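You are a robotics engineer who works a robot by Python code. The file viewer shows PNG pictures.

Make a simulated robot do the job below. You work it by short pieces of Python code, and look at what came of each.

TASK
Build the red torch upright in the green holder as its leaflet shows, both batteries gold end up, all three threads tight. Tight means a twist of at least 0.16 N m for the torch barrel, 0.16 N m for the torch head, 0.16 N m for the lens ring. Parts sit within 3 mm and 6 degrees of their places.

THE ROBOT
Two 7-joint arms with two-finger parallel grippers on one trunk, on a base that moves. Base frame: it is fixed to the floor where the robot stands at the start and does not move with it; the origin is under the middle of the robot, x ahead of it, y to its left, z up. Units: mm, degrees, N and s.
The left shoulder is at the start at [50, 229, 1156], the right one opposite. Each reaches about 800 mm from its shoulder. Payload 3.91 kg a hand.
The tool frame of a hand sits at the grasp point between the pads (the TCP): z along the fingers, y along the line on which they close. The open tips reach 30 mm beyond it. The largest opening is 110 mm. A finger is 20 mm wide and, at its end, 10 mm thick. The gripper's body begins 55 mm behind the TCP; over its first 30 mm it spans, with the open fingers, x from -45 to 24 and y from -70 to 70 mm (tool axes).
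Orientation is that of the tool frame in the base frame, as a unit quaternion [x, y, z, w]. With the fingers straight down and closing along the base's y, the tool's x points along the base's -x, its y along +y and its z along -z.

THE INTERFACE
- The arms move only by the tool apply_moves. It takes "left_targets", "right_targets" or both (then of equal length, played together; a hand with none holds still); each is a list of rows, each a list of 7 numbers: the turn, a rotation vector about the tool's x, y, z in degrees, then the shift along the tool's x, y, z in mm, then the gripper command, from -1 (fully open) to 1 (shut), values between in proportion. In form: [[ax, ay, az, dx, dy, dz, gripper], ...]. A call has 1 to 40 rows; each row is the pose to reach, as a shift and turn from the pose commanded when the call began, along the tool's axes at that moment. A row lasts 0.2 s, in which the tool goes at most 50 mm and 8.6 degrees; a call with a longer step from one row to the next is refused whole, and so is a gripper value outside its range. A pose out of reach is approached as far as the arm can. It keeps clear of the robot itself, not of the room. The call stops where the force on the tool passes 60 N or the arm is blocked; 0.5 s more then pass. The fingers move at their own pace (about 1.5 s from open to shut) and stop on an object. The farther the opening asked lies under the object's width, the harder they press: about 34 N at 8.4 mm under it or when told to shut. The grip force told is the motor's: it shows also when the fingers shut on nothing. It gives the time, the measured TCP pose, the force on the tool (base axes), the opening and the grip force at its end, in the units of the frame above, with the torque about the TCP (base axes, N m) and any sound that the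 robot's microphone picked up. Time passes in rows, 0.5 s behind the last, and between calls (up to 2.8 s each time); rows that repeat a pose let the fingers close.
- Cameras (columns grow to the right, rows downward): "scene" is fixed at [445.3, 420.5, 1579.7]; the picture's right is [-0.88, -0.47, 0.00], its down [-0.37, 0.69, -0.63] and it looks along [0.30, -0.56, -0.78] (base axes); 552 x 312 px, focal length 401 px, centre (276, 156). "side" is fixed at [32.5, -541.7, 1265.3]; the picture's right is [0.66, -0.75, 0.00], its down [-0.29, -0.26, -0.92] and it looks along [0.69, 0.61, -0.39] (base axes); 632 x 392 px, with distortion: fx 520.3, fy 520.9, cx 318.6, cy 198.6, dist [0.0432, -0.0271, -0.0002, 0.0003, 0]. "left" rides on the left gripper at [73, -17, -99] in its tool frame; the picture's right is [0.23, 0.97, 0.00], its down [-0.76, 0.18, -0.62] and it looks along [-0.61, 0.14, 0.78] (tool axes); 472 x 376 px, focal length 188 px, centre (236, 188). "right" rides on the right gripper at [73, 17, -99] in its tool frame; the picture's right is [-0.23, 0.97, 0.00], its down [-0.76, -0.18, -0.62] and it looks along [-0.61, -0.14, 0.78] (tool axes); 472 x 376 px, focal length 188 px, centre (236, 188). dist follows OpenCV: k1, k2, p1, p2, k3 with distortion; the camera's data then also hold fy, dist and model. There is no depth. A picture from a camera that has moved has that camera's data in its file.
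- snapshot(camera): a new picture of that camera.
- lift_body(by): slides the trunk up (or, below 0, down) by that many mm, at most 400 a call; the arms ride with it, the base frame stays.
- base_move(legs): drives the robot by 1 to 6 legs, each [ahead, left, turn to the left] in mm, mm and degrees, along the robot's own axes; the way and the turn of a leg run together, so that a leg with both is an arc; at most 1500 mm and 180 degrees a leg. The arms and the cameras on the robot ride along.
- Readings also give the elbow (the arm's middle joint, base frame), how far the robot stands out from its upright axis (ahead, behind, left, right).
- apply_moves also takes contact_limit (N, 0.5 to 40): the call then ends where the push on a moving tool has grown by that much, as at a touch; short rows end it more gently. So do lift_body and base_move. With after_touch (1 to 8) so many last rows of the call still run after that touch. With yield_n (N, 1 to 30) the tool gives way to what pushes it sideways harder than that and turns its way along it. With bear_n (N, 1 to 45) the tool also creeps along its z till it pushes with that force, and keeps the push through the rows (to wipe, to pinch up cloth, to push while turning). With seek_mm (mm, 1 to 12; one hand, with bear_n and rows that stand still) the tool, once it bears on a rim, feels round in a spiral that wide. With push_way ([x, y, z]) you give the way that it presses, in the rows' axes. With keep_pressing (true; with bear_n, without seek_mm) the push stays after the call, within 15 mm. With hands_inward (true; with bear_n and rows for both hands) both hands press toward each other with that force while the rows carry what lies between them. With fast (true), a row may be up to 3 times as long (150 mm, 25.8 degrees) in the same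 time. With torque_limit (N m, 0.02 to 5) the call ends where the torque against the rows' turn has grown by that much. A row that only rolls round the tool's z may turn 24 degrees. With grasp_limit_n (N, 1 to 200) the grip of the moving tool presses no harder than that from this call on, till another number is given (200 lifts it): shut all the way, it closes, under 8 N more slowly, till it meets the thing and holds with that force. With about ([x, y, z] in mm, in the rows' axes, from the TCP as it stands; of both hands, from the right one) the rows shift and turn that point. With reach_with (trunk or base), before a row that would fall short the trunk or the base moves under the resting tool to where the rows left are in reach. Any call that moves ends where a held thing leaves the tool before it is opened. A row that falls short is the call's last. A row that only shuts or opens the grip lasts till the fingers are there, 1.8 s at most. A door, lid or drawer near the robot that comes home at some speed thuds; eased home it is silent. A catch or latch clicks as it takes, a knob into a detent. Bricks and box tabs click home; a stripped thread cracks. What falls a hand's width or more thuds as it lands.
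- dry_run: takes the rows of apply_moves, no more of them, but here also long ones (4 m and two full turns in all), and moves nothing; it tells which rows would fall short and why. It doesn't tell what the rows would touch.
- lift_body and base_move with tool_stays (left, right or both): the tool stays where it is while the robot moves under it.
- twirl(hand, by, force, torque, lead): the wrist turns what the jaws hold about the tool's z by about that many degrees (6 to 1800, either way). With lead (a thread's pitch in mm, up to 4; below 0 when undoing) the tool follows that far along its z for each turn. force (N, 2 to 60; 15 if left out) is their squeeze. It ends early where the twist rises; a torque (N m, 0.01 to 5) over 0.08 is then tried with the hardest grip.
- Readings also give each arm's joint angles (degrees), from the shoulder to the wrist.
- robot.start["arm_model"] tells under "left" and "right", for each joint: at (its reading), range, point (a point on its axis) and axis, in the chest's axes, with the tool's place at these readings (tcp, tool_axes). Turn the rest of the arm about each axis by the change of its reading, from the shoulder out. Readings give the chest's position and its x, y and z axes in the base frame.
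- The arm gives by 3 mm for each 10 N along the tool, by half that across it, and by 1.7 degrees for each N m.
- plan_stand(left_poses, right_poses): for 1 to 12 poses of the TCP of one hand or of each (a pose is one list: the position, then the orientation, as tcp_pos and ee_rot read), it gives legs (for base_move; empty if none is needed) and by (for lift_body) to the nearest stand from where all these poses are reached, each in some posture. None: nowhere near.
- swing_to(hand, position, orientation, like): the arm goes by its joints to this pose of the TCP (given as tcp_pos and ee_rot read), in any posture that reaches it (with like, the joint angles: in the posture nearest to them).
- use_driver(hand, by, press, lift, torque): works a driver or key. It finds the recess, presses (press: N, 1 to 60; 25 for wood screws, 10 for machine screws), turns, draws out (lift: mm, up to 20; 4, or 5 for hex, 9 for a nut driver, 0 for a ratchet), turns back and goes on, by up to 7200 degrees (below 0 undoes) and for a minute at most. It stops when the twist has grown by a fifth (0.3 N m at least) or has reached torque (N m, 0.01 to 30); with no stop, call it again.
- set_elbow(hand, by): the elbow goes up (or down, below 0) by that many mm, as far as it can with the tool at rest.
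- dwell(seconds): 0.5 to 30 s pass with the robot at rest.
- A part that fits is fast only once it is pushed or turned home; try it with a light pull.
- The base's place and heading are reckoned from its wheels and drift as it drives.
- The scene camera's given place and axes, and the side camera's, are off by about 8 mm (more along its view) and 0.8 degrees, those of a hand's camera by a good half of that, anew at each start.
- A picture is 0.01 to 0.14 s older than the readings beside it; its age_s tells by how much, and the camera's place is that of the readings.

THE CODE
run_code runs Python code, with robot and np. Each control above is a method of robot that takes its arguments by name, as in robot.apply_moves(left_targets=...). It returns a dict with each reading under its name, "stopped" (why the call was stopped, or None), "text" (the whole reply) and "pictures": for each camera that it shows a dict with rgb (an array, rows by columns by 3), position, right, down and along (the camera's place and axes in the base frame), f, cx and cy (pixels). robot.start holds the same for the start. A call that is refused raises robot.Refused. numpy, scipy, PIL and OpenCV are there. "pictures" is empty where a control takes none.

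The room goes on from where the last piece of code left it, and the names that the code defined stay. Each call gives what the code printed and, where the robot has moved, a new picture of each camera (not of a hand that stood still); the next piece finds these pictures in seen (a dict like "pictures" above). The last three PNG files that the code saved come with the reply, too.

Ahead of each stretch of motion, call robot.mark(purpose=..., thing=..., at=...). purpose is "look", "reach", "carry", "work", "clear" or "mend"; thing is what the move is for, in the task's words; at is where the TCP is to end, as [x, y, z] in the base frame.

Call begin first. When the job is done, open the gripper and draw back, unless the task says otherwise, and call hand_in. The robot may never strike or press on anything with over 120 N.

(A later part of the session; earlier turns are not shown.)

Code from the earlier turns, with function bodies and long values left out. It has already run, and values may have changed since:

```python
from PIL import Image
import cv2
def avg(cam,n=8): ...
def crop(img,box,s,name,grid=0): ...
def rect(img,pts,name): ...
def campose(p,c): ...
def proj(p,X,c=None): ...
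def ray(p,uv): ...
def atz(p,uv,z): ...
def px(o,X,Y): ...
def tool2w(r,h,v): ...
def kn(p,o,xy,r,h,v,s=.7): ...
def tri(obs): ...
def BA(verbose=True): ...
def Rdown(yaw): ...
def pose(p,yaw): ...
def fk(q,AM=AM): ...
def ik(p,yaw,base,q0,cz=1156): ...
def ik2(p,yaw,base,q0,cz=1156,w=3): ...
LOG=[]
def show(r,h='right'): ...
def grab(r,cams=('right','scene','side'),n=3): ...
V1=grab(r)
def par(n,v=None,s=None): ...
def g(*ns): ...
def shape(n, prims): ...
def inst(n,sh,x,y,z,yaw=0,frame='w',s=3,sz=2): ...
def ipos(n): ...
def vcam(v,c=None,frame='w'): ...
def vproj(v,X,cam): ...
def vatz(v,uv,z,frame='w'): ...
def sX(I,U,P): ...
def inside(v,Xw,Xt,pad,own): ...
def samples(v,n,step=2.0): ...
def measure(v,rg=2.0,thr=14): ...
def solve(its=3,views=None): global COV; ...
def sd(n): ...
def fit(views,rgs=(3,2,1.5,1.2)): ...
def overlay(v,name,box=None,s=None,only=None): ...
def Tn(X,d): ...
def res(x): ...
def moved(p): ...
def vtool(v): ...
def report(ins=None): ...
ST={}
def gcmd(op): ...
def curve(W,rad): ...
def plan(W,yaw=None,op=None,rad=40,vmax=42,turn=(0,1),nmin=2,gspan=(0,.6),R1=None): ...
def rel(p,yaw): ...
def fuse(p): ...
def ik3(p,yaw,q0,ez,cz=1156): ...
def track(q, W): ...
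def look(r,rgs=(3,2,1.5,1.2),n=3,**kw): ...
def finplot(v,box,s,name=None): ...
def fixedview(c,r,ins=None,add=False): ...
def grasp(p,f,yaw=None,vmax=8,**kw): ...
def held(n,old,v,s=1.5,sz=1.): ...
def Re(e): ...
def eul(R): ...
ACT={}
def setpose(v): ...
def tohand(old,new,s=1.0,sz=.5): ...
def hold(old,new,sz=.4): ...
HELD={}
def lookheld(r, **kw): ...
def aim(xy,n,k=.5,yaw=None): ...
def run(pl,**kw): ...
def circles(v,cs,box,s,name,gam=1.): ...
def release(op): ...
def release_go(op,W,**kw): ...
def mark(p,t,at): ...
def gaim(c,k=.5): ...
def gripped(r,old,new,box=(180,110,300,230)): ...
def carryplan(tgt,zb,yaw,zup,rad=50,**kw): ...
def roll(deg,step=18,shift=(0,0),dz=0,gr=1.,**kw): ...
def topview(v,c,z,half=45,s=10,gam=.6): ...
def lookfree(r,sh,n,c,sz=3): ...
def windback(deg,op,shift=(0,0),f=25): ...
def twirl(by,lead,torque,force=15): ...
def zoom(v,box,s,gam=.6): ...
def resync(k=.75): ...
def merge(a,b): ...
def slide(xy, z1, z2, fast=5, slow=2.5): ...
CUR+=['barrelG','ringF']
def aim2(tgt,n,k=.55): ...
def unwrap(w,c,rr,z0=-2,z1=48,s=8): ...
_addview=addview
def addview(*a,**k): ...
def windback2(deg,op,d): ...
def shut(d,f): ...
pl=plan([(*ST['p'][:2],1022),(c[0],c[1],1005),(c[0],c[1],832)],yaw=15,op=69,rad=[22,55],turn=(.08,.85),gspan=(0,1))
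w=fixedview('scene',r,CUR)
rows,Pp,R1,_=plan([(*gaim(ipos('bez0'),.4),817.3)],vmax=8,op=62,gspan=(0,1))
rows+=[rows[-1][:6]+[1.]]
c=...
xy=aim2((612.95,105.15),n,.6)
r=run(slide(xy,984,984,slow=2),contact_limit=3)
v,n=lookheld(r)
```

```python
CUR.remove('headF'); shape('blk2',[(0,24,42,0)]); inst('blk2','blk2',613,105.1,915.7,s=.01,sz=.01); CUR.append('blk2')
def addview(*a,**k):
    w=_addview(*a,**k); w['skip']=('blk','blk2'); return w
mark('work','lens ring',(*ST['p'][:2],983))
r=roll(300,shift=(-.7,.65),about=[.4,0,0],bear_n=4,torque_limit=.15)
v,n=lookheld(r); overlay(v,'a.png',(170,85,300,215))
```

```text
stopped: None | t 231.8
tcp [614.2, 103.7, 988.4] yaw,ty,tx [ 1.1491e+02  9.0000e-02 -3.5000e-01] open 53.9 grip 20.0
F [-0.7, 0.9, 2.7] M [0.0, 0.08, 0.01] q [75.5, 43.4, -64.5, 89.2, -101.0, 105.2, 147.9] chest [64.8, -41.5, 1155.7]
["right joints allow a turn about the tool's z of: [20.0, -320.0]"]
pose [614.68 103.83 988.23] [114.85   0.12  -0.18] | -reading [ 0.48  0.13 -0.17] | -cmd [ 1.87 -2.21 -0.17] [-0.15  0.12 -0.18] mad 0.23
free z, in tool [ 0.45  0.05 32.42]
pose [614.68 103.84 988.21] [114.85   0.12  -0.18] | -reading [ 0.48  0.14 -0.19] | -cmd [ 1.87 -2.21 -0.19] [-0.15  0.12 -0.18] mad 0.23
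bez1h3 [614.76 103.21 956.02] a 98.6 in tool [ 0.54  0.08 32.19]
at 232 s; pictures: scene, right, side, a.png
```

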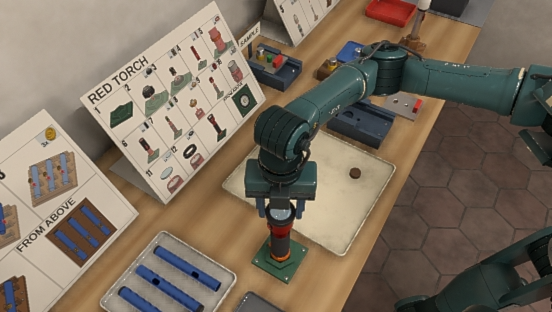

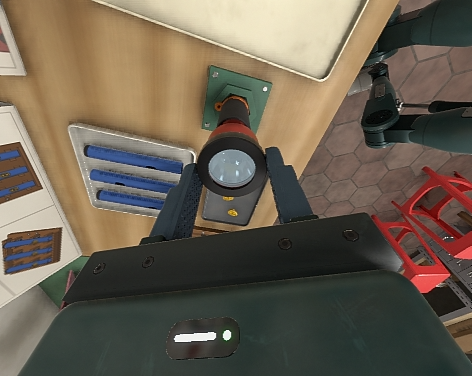

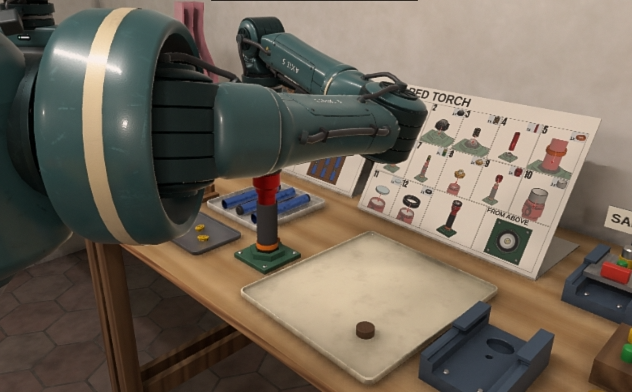

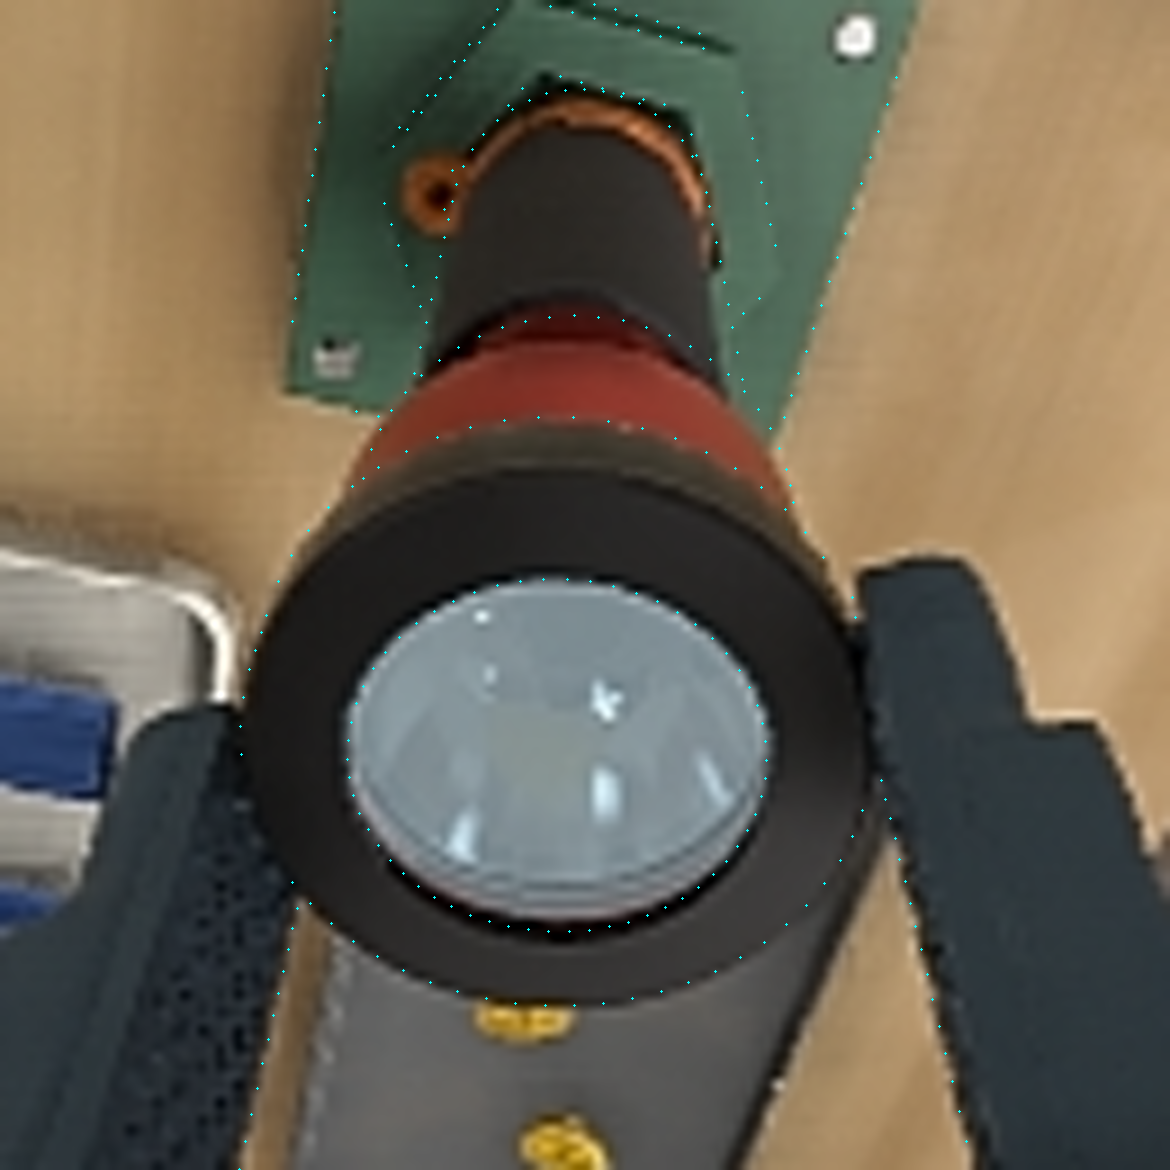

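```python
ST['p'][:2]+=.7*(ACT['p']-ST['p'])[:2]
d=np.array([*(np.array([613,105.1])-ST['p'][:2]),1.2])
r=windback2(300,64,d)
v=lookfree(r,'bezB','zf1',(613,105.1,955.6),sz=.5); overlay(v,'a.png',(170,85,300,215))
c=ipos('zf1'); d=np.array([*(.7*(c-ACT['p'])[:2]),.7*(c[2]+32.5-ACT['p'][2])]); print('corr',d)
if np.linalg.norm(c[:2]-[613,105.1])<1.5:
    dl=[*map(float,ST['R'].inv().apply(d))]
    if np.linalg.norm(d)<.8: d=np.zeros(3); rows=[[0,0,0,0,0,0,1.]]
    else: rows=[[0,0,0,*dl,ST['g']],[0,0,0,*dl,1.]]
    r=run((rows,[ST['p']+d],ST['R'],1.),grasp_limit_n=18)
    v=lookfree(r,'bezB','zf2',c,sz=.3); HELD['c']=ACT['R'].inv().apply(ipos('zf2')-ACT['p'])
    if 52<r['right_opening']<56:
        r=roll(300,bear_n=4,torque_limit=.12)
        v,n=lookheld(r); overlay(v,'b.png',(170,85,300,215))
```

```text
16 rows; aim [613.  105.1 989.6]
stopped: None | t 236.1
tcp [613.0, 103.9, 986.5] yaw,ty,tx [5.544e+01 1.000e-02 2.600e-01] open 64.2 grip 0.0
F [-0.3, 0.1, -0.2] M [-0.01, 0.04, 0.0] q [81.8, 45.3, -74.3, 89.8, -95.8, 99.8, -151.5] chest [65.1, -41.5, 1155.7]
["right joints allow a turn about the tool's z of: [320.0, -20.0]"]
pose [613.02 103.96 986.46] [5.544e+01 4.000e-02 1.500e-01] | -reading [ 0.02  0.06 -0.04] | -cmd [ 0.02 -1.14 -3.14] [0.44 0.04 0.15] mad 0.16
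zf1 [612.8  105.38 955.59] in tool [-0.99  0.92 30.87]
corr [-0.14901956  0.99242824  1.14668033]
2 rows; aim [612.85 106.09 990.75]
stopped: None | t 236.9
tcp [613.6, 106.3, 988.1] yaw,ty,tx [54.87  0.   -0.  ] open 54.7 grip 12.9
F [-0.3, 0.5, 0.3] M [0.0, 0.01, 0.0] q [82.0, 45.0, -74.2, 89.4, -95.8, 99.9, -151.1] chest [65.1, -41.5, 1155.7]
["right joints allow a turn about the tool's z of: [320.0, -20.0]"]
pose [613.4  105.75 988.  ] [5.481e+01 6.000e-02 3.000e-02] | -reading [-0.2  -0.55 -0.1 ] | -cmd [ 0.55 -0.34 -2.75] [-0.19  0.06  0.03] mad 0.17
zf2 [613.32 105.74 955.55] in tool [5.000e-02 3.000e-02 3.245e+01]
stopped: None | t 241.0
tcp [613.7, 106.8, 986.6] yaw,ty,tx [114.91   0.12  -0.19] open 54.2 grip 16.9
F [-2.0, 0.3, 4.1] M [-0.01, 0.07, 0.06] q [72.8, 42.0, -60.6, 89.1, -103.4, 107.3, 147.5] chest [64.8, -41.6, 1155.7]
["right joints allow a turn about the tool's z of: [20.0, -320.0]"]
pose [613.38 106.31 986.75] [ 1.1497e+02  1.1000e-01 -2.7000e-01] | -reading [-0.32 -0.49  0.15] | -cmd [0.53 0.22 0.15] [-0.03  0.11 -0.27] mad 0.23
free z, in tool [-0.18 -0.06 33.12]
pose [613.41 106.26 987.08] [ 1.1497e+02  1.0000e-01 -2.7000e-01] | -reading [-0.29 -0.54  0.48] | -cmd [0.56 0.16 0.48] [-0.03  0.1  -0.27] mad 0.21
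bez1h4 [613.34 106.07 954.46] a 98.4 in tool [2.000e-02 2.000e-02 3.263e+01]
at 241 s; pictures: scene, side, a.png, b.png
```

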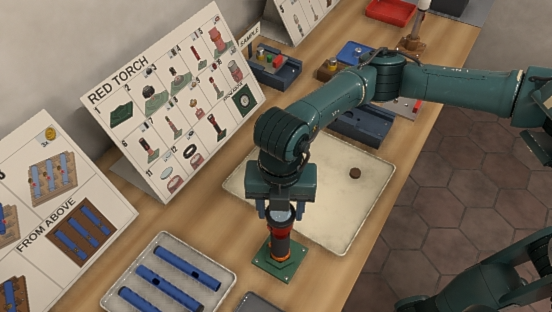

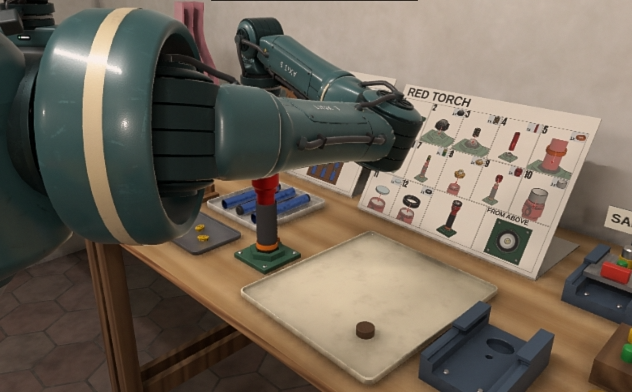

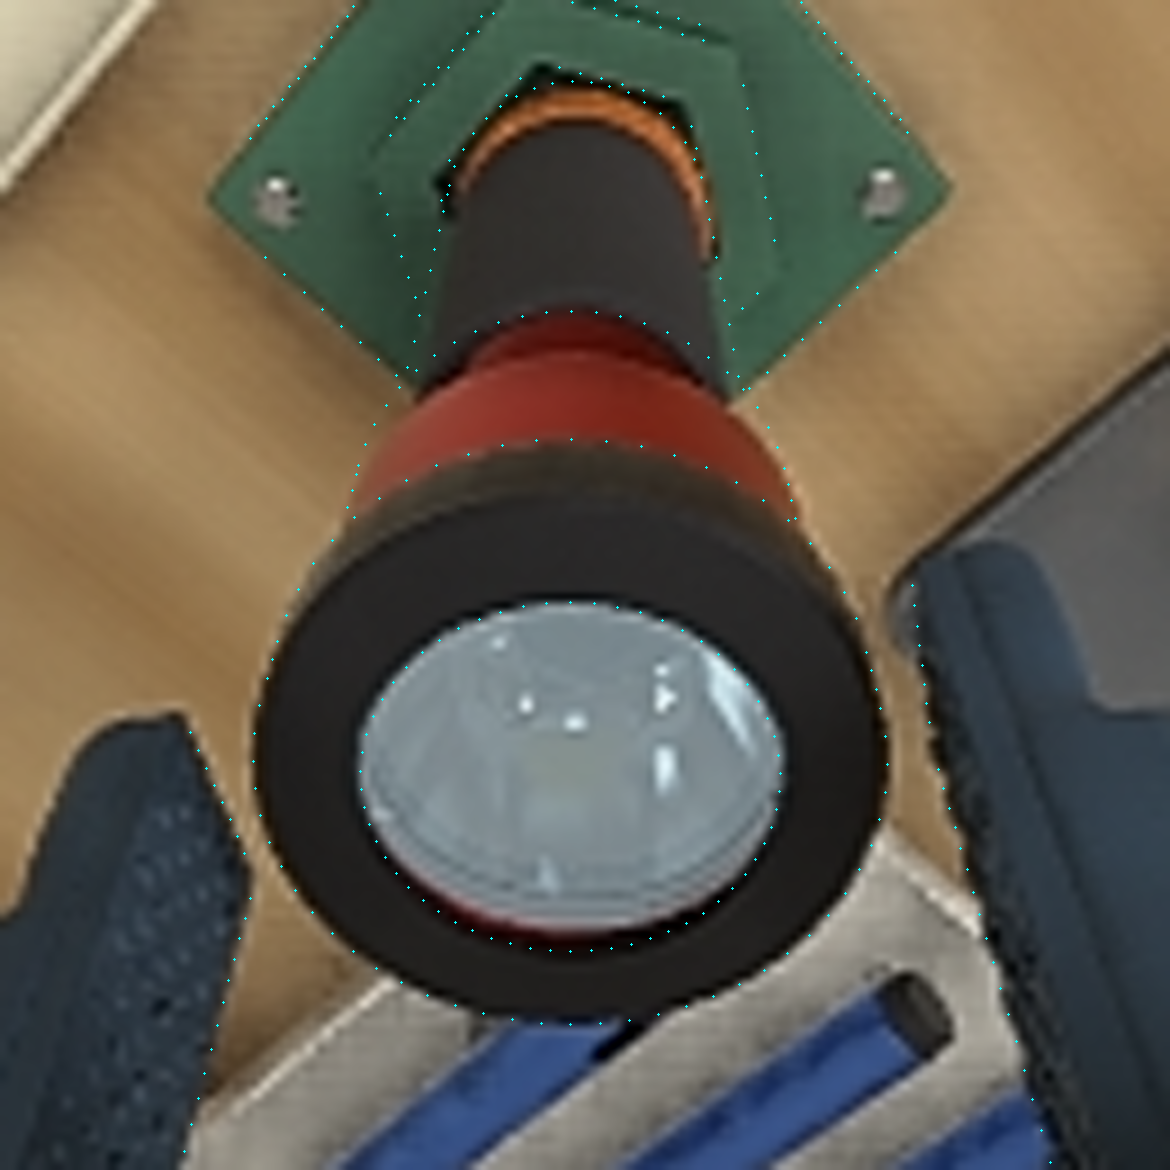

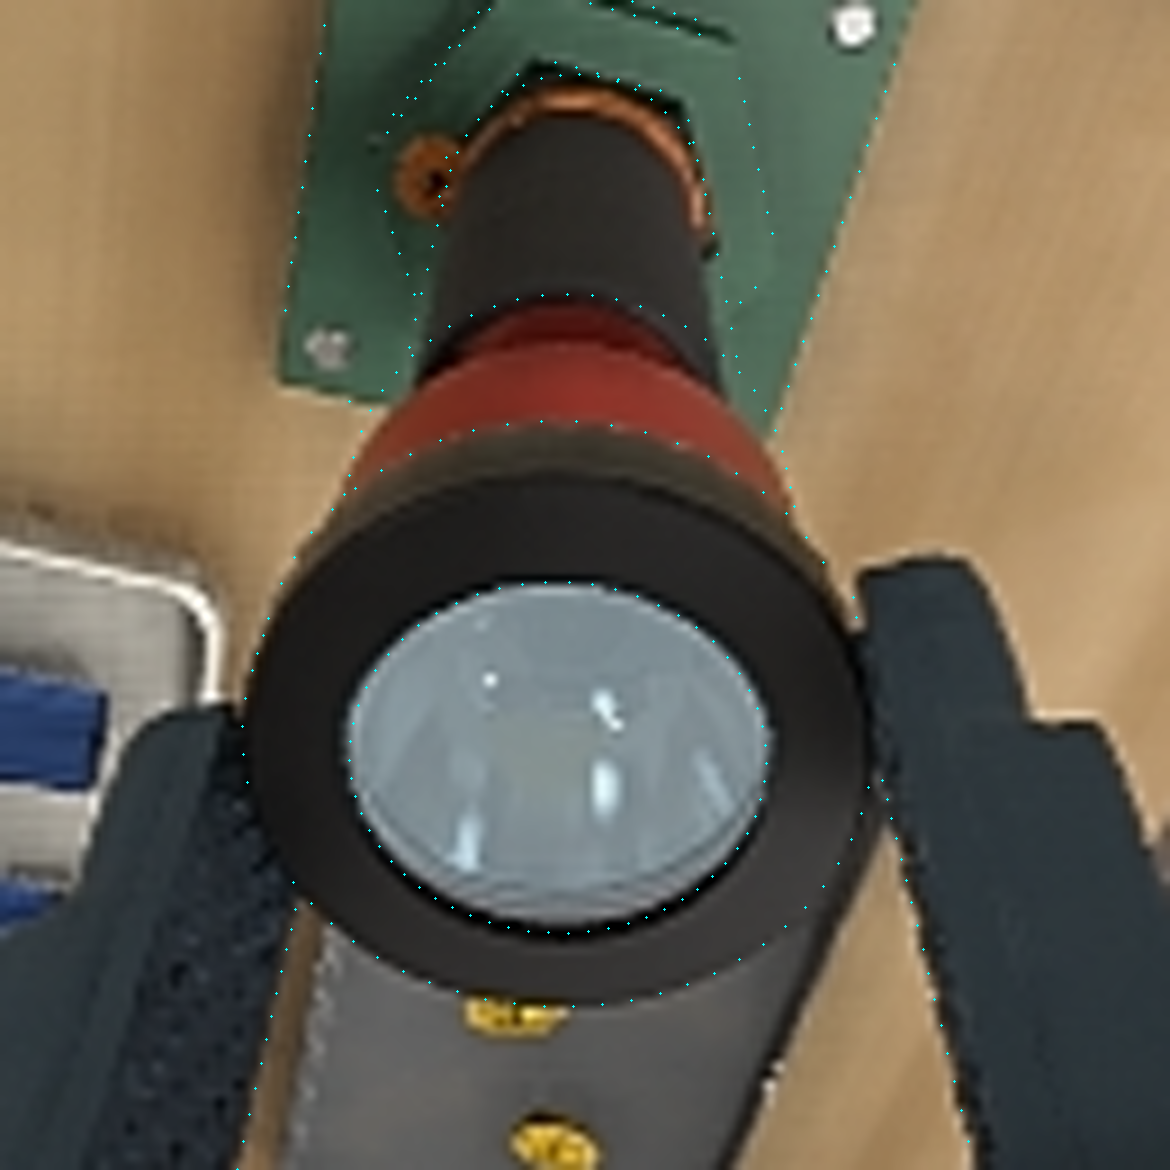

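```python
r=twirl(1080,2.0,.22)
v=lookfree(r,'bezB','zf3',(613,105.1,r['right_tcp_pos'][2]-32.8)); overlay(v,'a.png',(170,70,300,215))
w=fixedview('scene',r,CUR+['zf3']); overlay(w,'b.png',(245,180,325,290))
```

```text
stopped: the twist at the wrist rose to the torque asked for | t 268.3
tcp [611.5, 105.0, 984.0] yaw,ty,tx [-1.1923e+02 -7.3000e-01 -1.1000e-01] open 69.4 grip 0.1
F [-0.2, 0.1, 0.4] M [0.0, 0.0, 0.01] q [76.0, 43.7, -66.1, 90.3, -101.1, 104.0, 23.1] chest [65.2, -41.5, 1155.7]
['fingers rolled: 471.0', 'strokes: 5', 'stopped: the twist at the wrist rose to the torque asked for']
pose [612.12 105.55 984.09] [-1.1936e+02 -7.9000e-01 -9.0000e-02] | -reading [0.62 0.55 0.09] | -cmd [-0.73 -0.54  0.09] [-0.13 -0.79 -0.09] mad 0.21
zf3 [612.85 105.34 952.09] in tool [ 0.    0.33 32.  ]
at 268 s; pictures: scene, right, side, a.png, b.png
```

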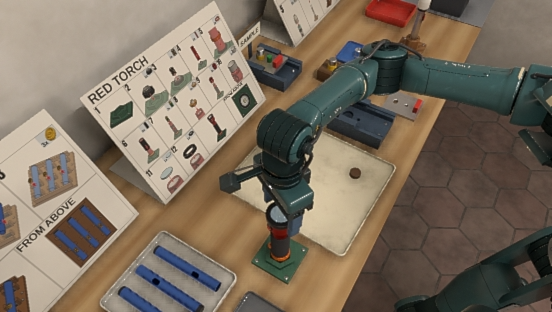

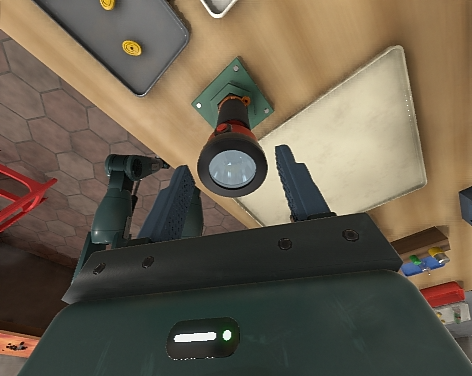

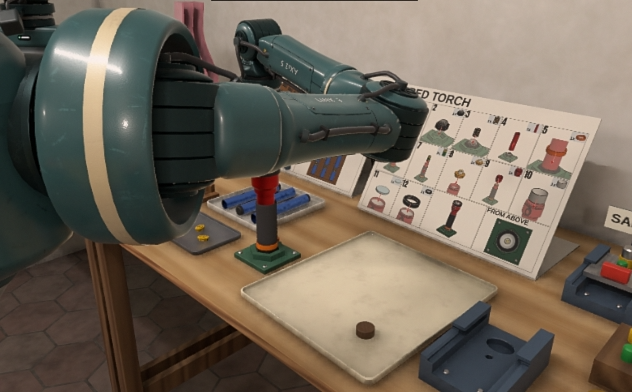

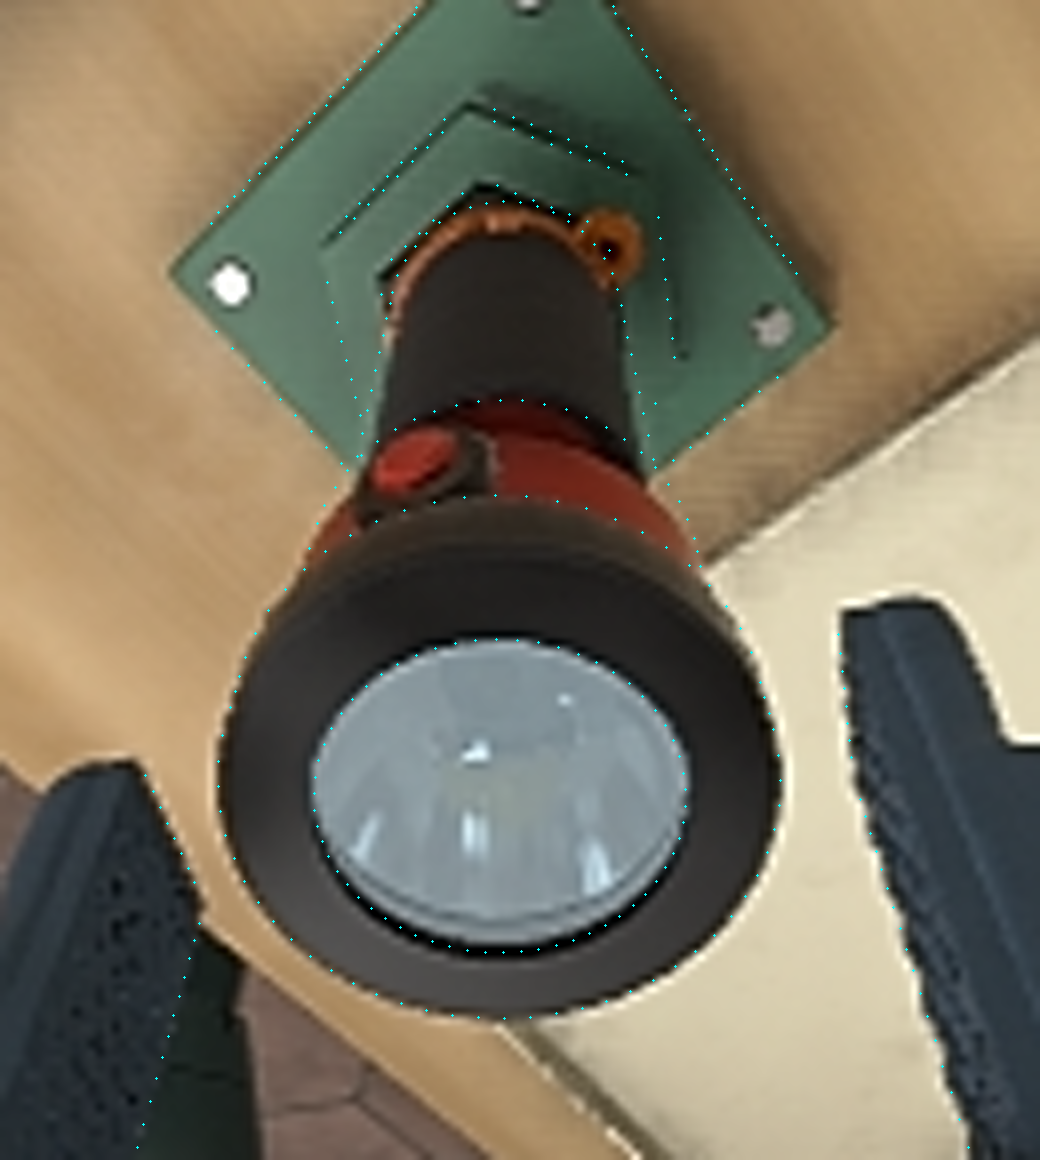

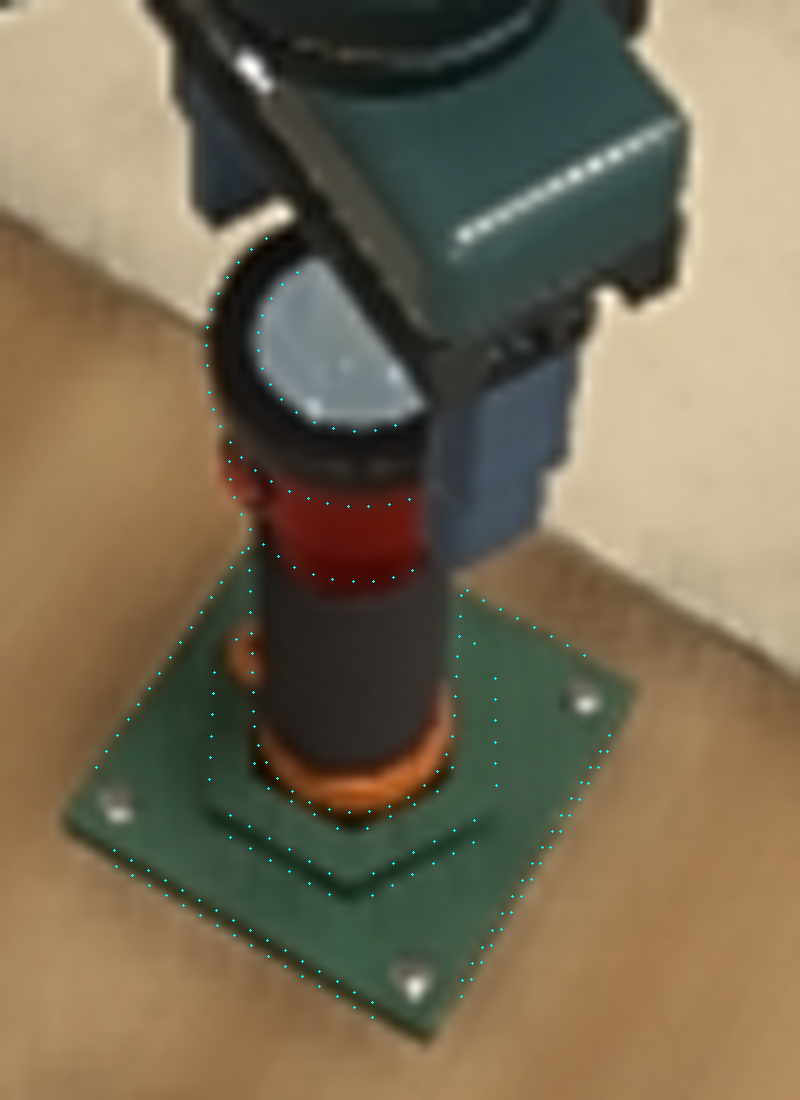

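```python
resync(.8)
mark('clear','red torch',(590,-130,1075))
pl=plan([(*ST['p'][:2],1060),(590,-130,1075)],yaw=-90,op=110,rad=45,turn=(.15,1),gspan=(0,1)); print(robot.dry_run(right_targets=pl[0])['text'])
r=run(pl)
ins=['H','ringF','sleeveF','barrelF','headF','zf3','ped0']
w=fixedview('side',r,ins); overlay(w,'a.png',(225,145,315,280))
w2=fixedview('scene',r,ins); overlay(w2,'b.png',(240,185,325,290))
print('top off holder axis',(ipos('zf3')-ipos('H'))[:2].round(2))
e=vatz(v,px((170,70,8),610,252),813)-ipos('ringF'); print('eye',np.degrees(np.arctan2(e[1],e[0])).round(1),'holder',round(g('H.a'),1))
D=[np.clip(np.abs(a['p']['rgb'].astype(float)*b.mean()/a['p']['rgb'].mean()*0+a['p']['rgb'].astype(float)-b)*3,0,255).astype(np.uint8) for a,b in [(w2,V1['scene']['rgb'])]]
Image.fromarray(cv2.resize(D[0],None,fx=2,fy=2)).save('c.png')
print([ (x['time_s'],l) for x in LOG for l in x['text'].split('\n') if any(k in l.lower() for k in ['sound','heard','thud','crack','click'])])
```

```text
every row is in reach
10 rows; aim [ 590. -130. 1075.]
stopped: None | t 270.8
tcp [589.7, -131.9, 1077.0] yaw,ty,tx [-90.    -0.32  -0.16] open 109.3 grip 0.0
F [0.7, 0.4, -0.9] M [0.01, -0.02, 0.0] q [94.1, 86.9, -72.2, 116.1, -80.1, 109.6, -18.5] chest [65.1, -39.4, 1155.0]
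["right joints allow a turn about the tool's z of: [190.0, -150.0]"]
top off holder axis [0.03 0.06]
eye -3.2 holder -2.1
[]
at 271 s; pictures: scene, right, side, a.png, b.png, c.png
```

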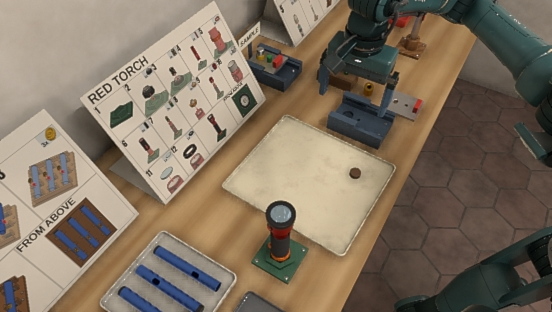

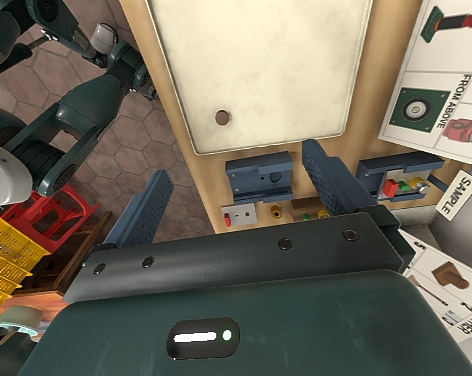

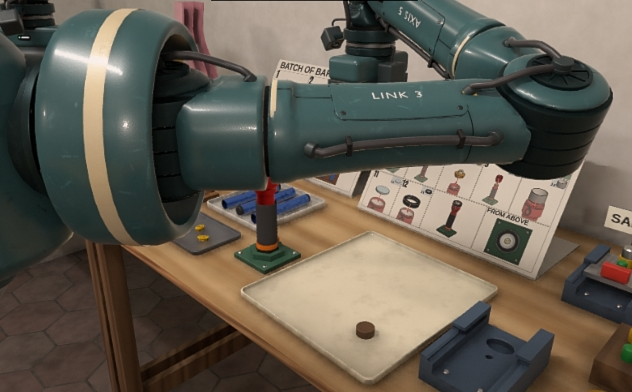

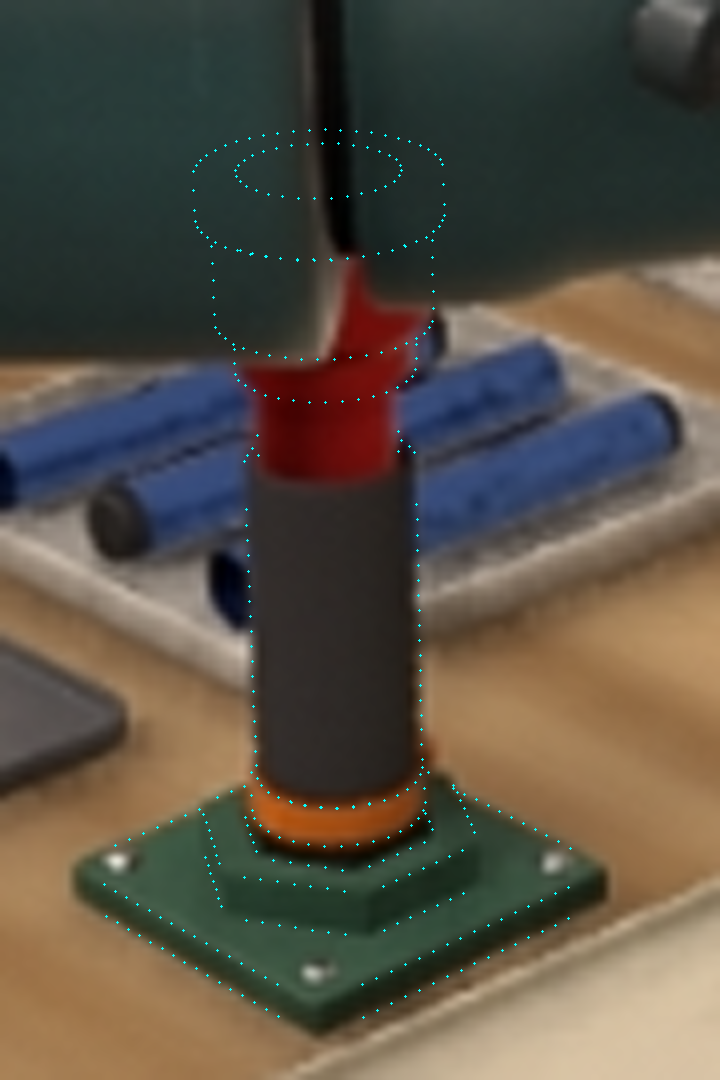

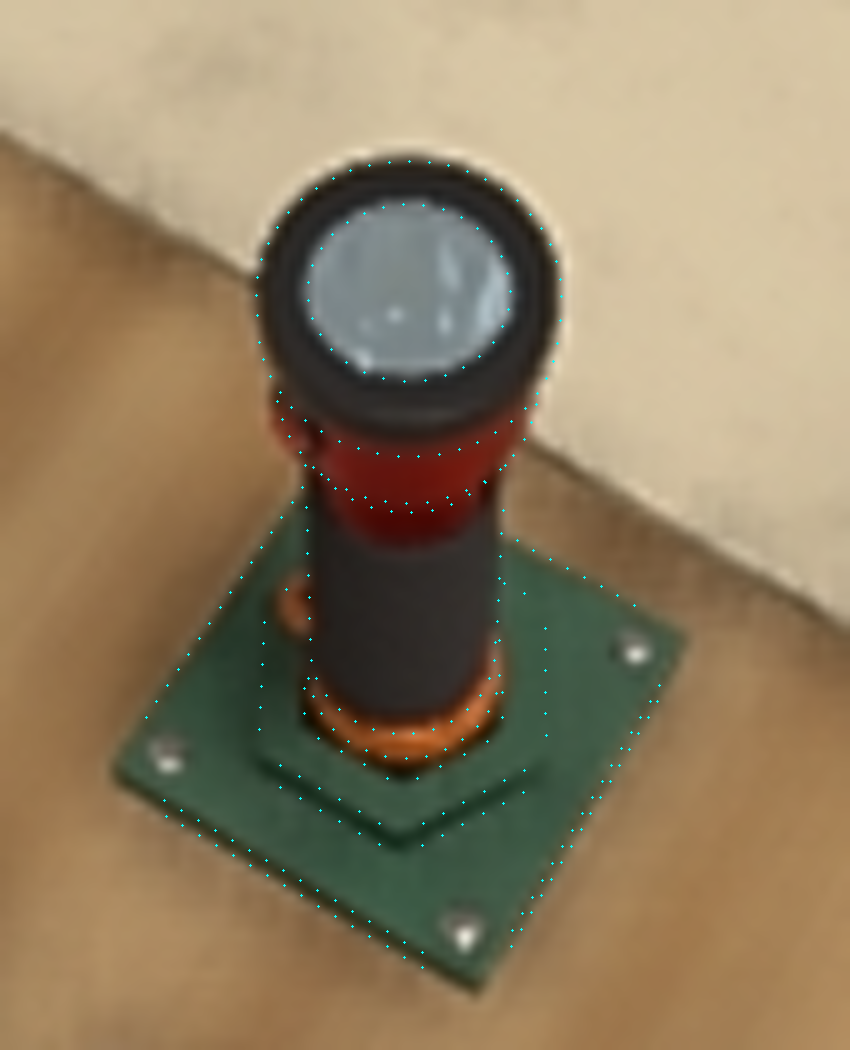

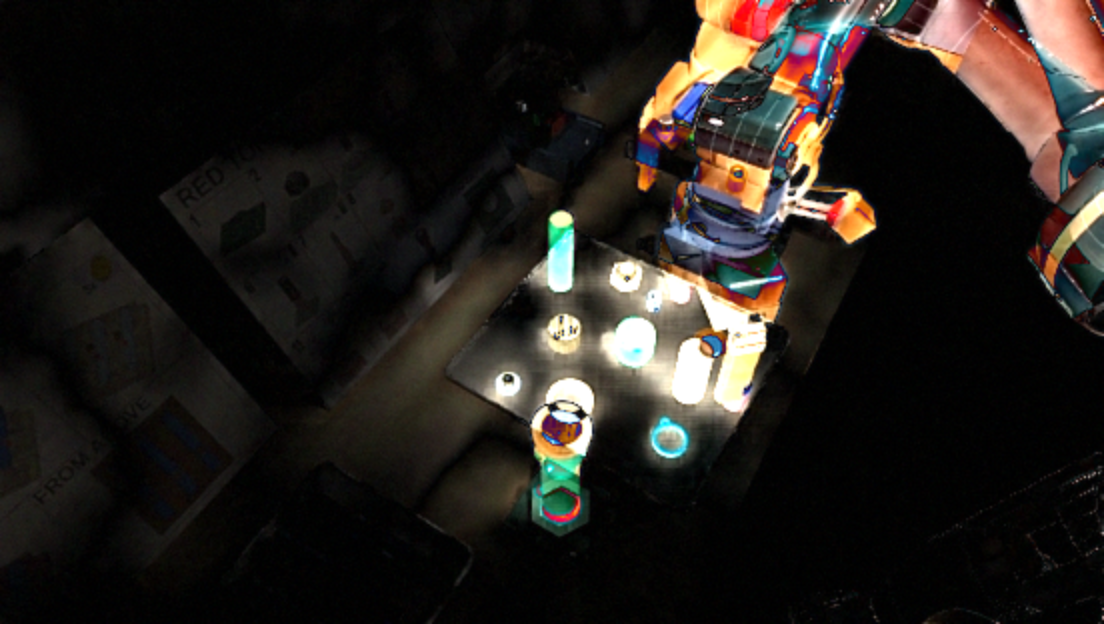

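Request:
hand_in()

```text
Handed in.
```

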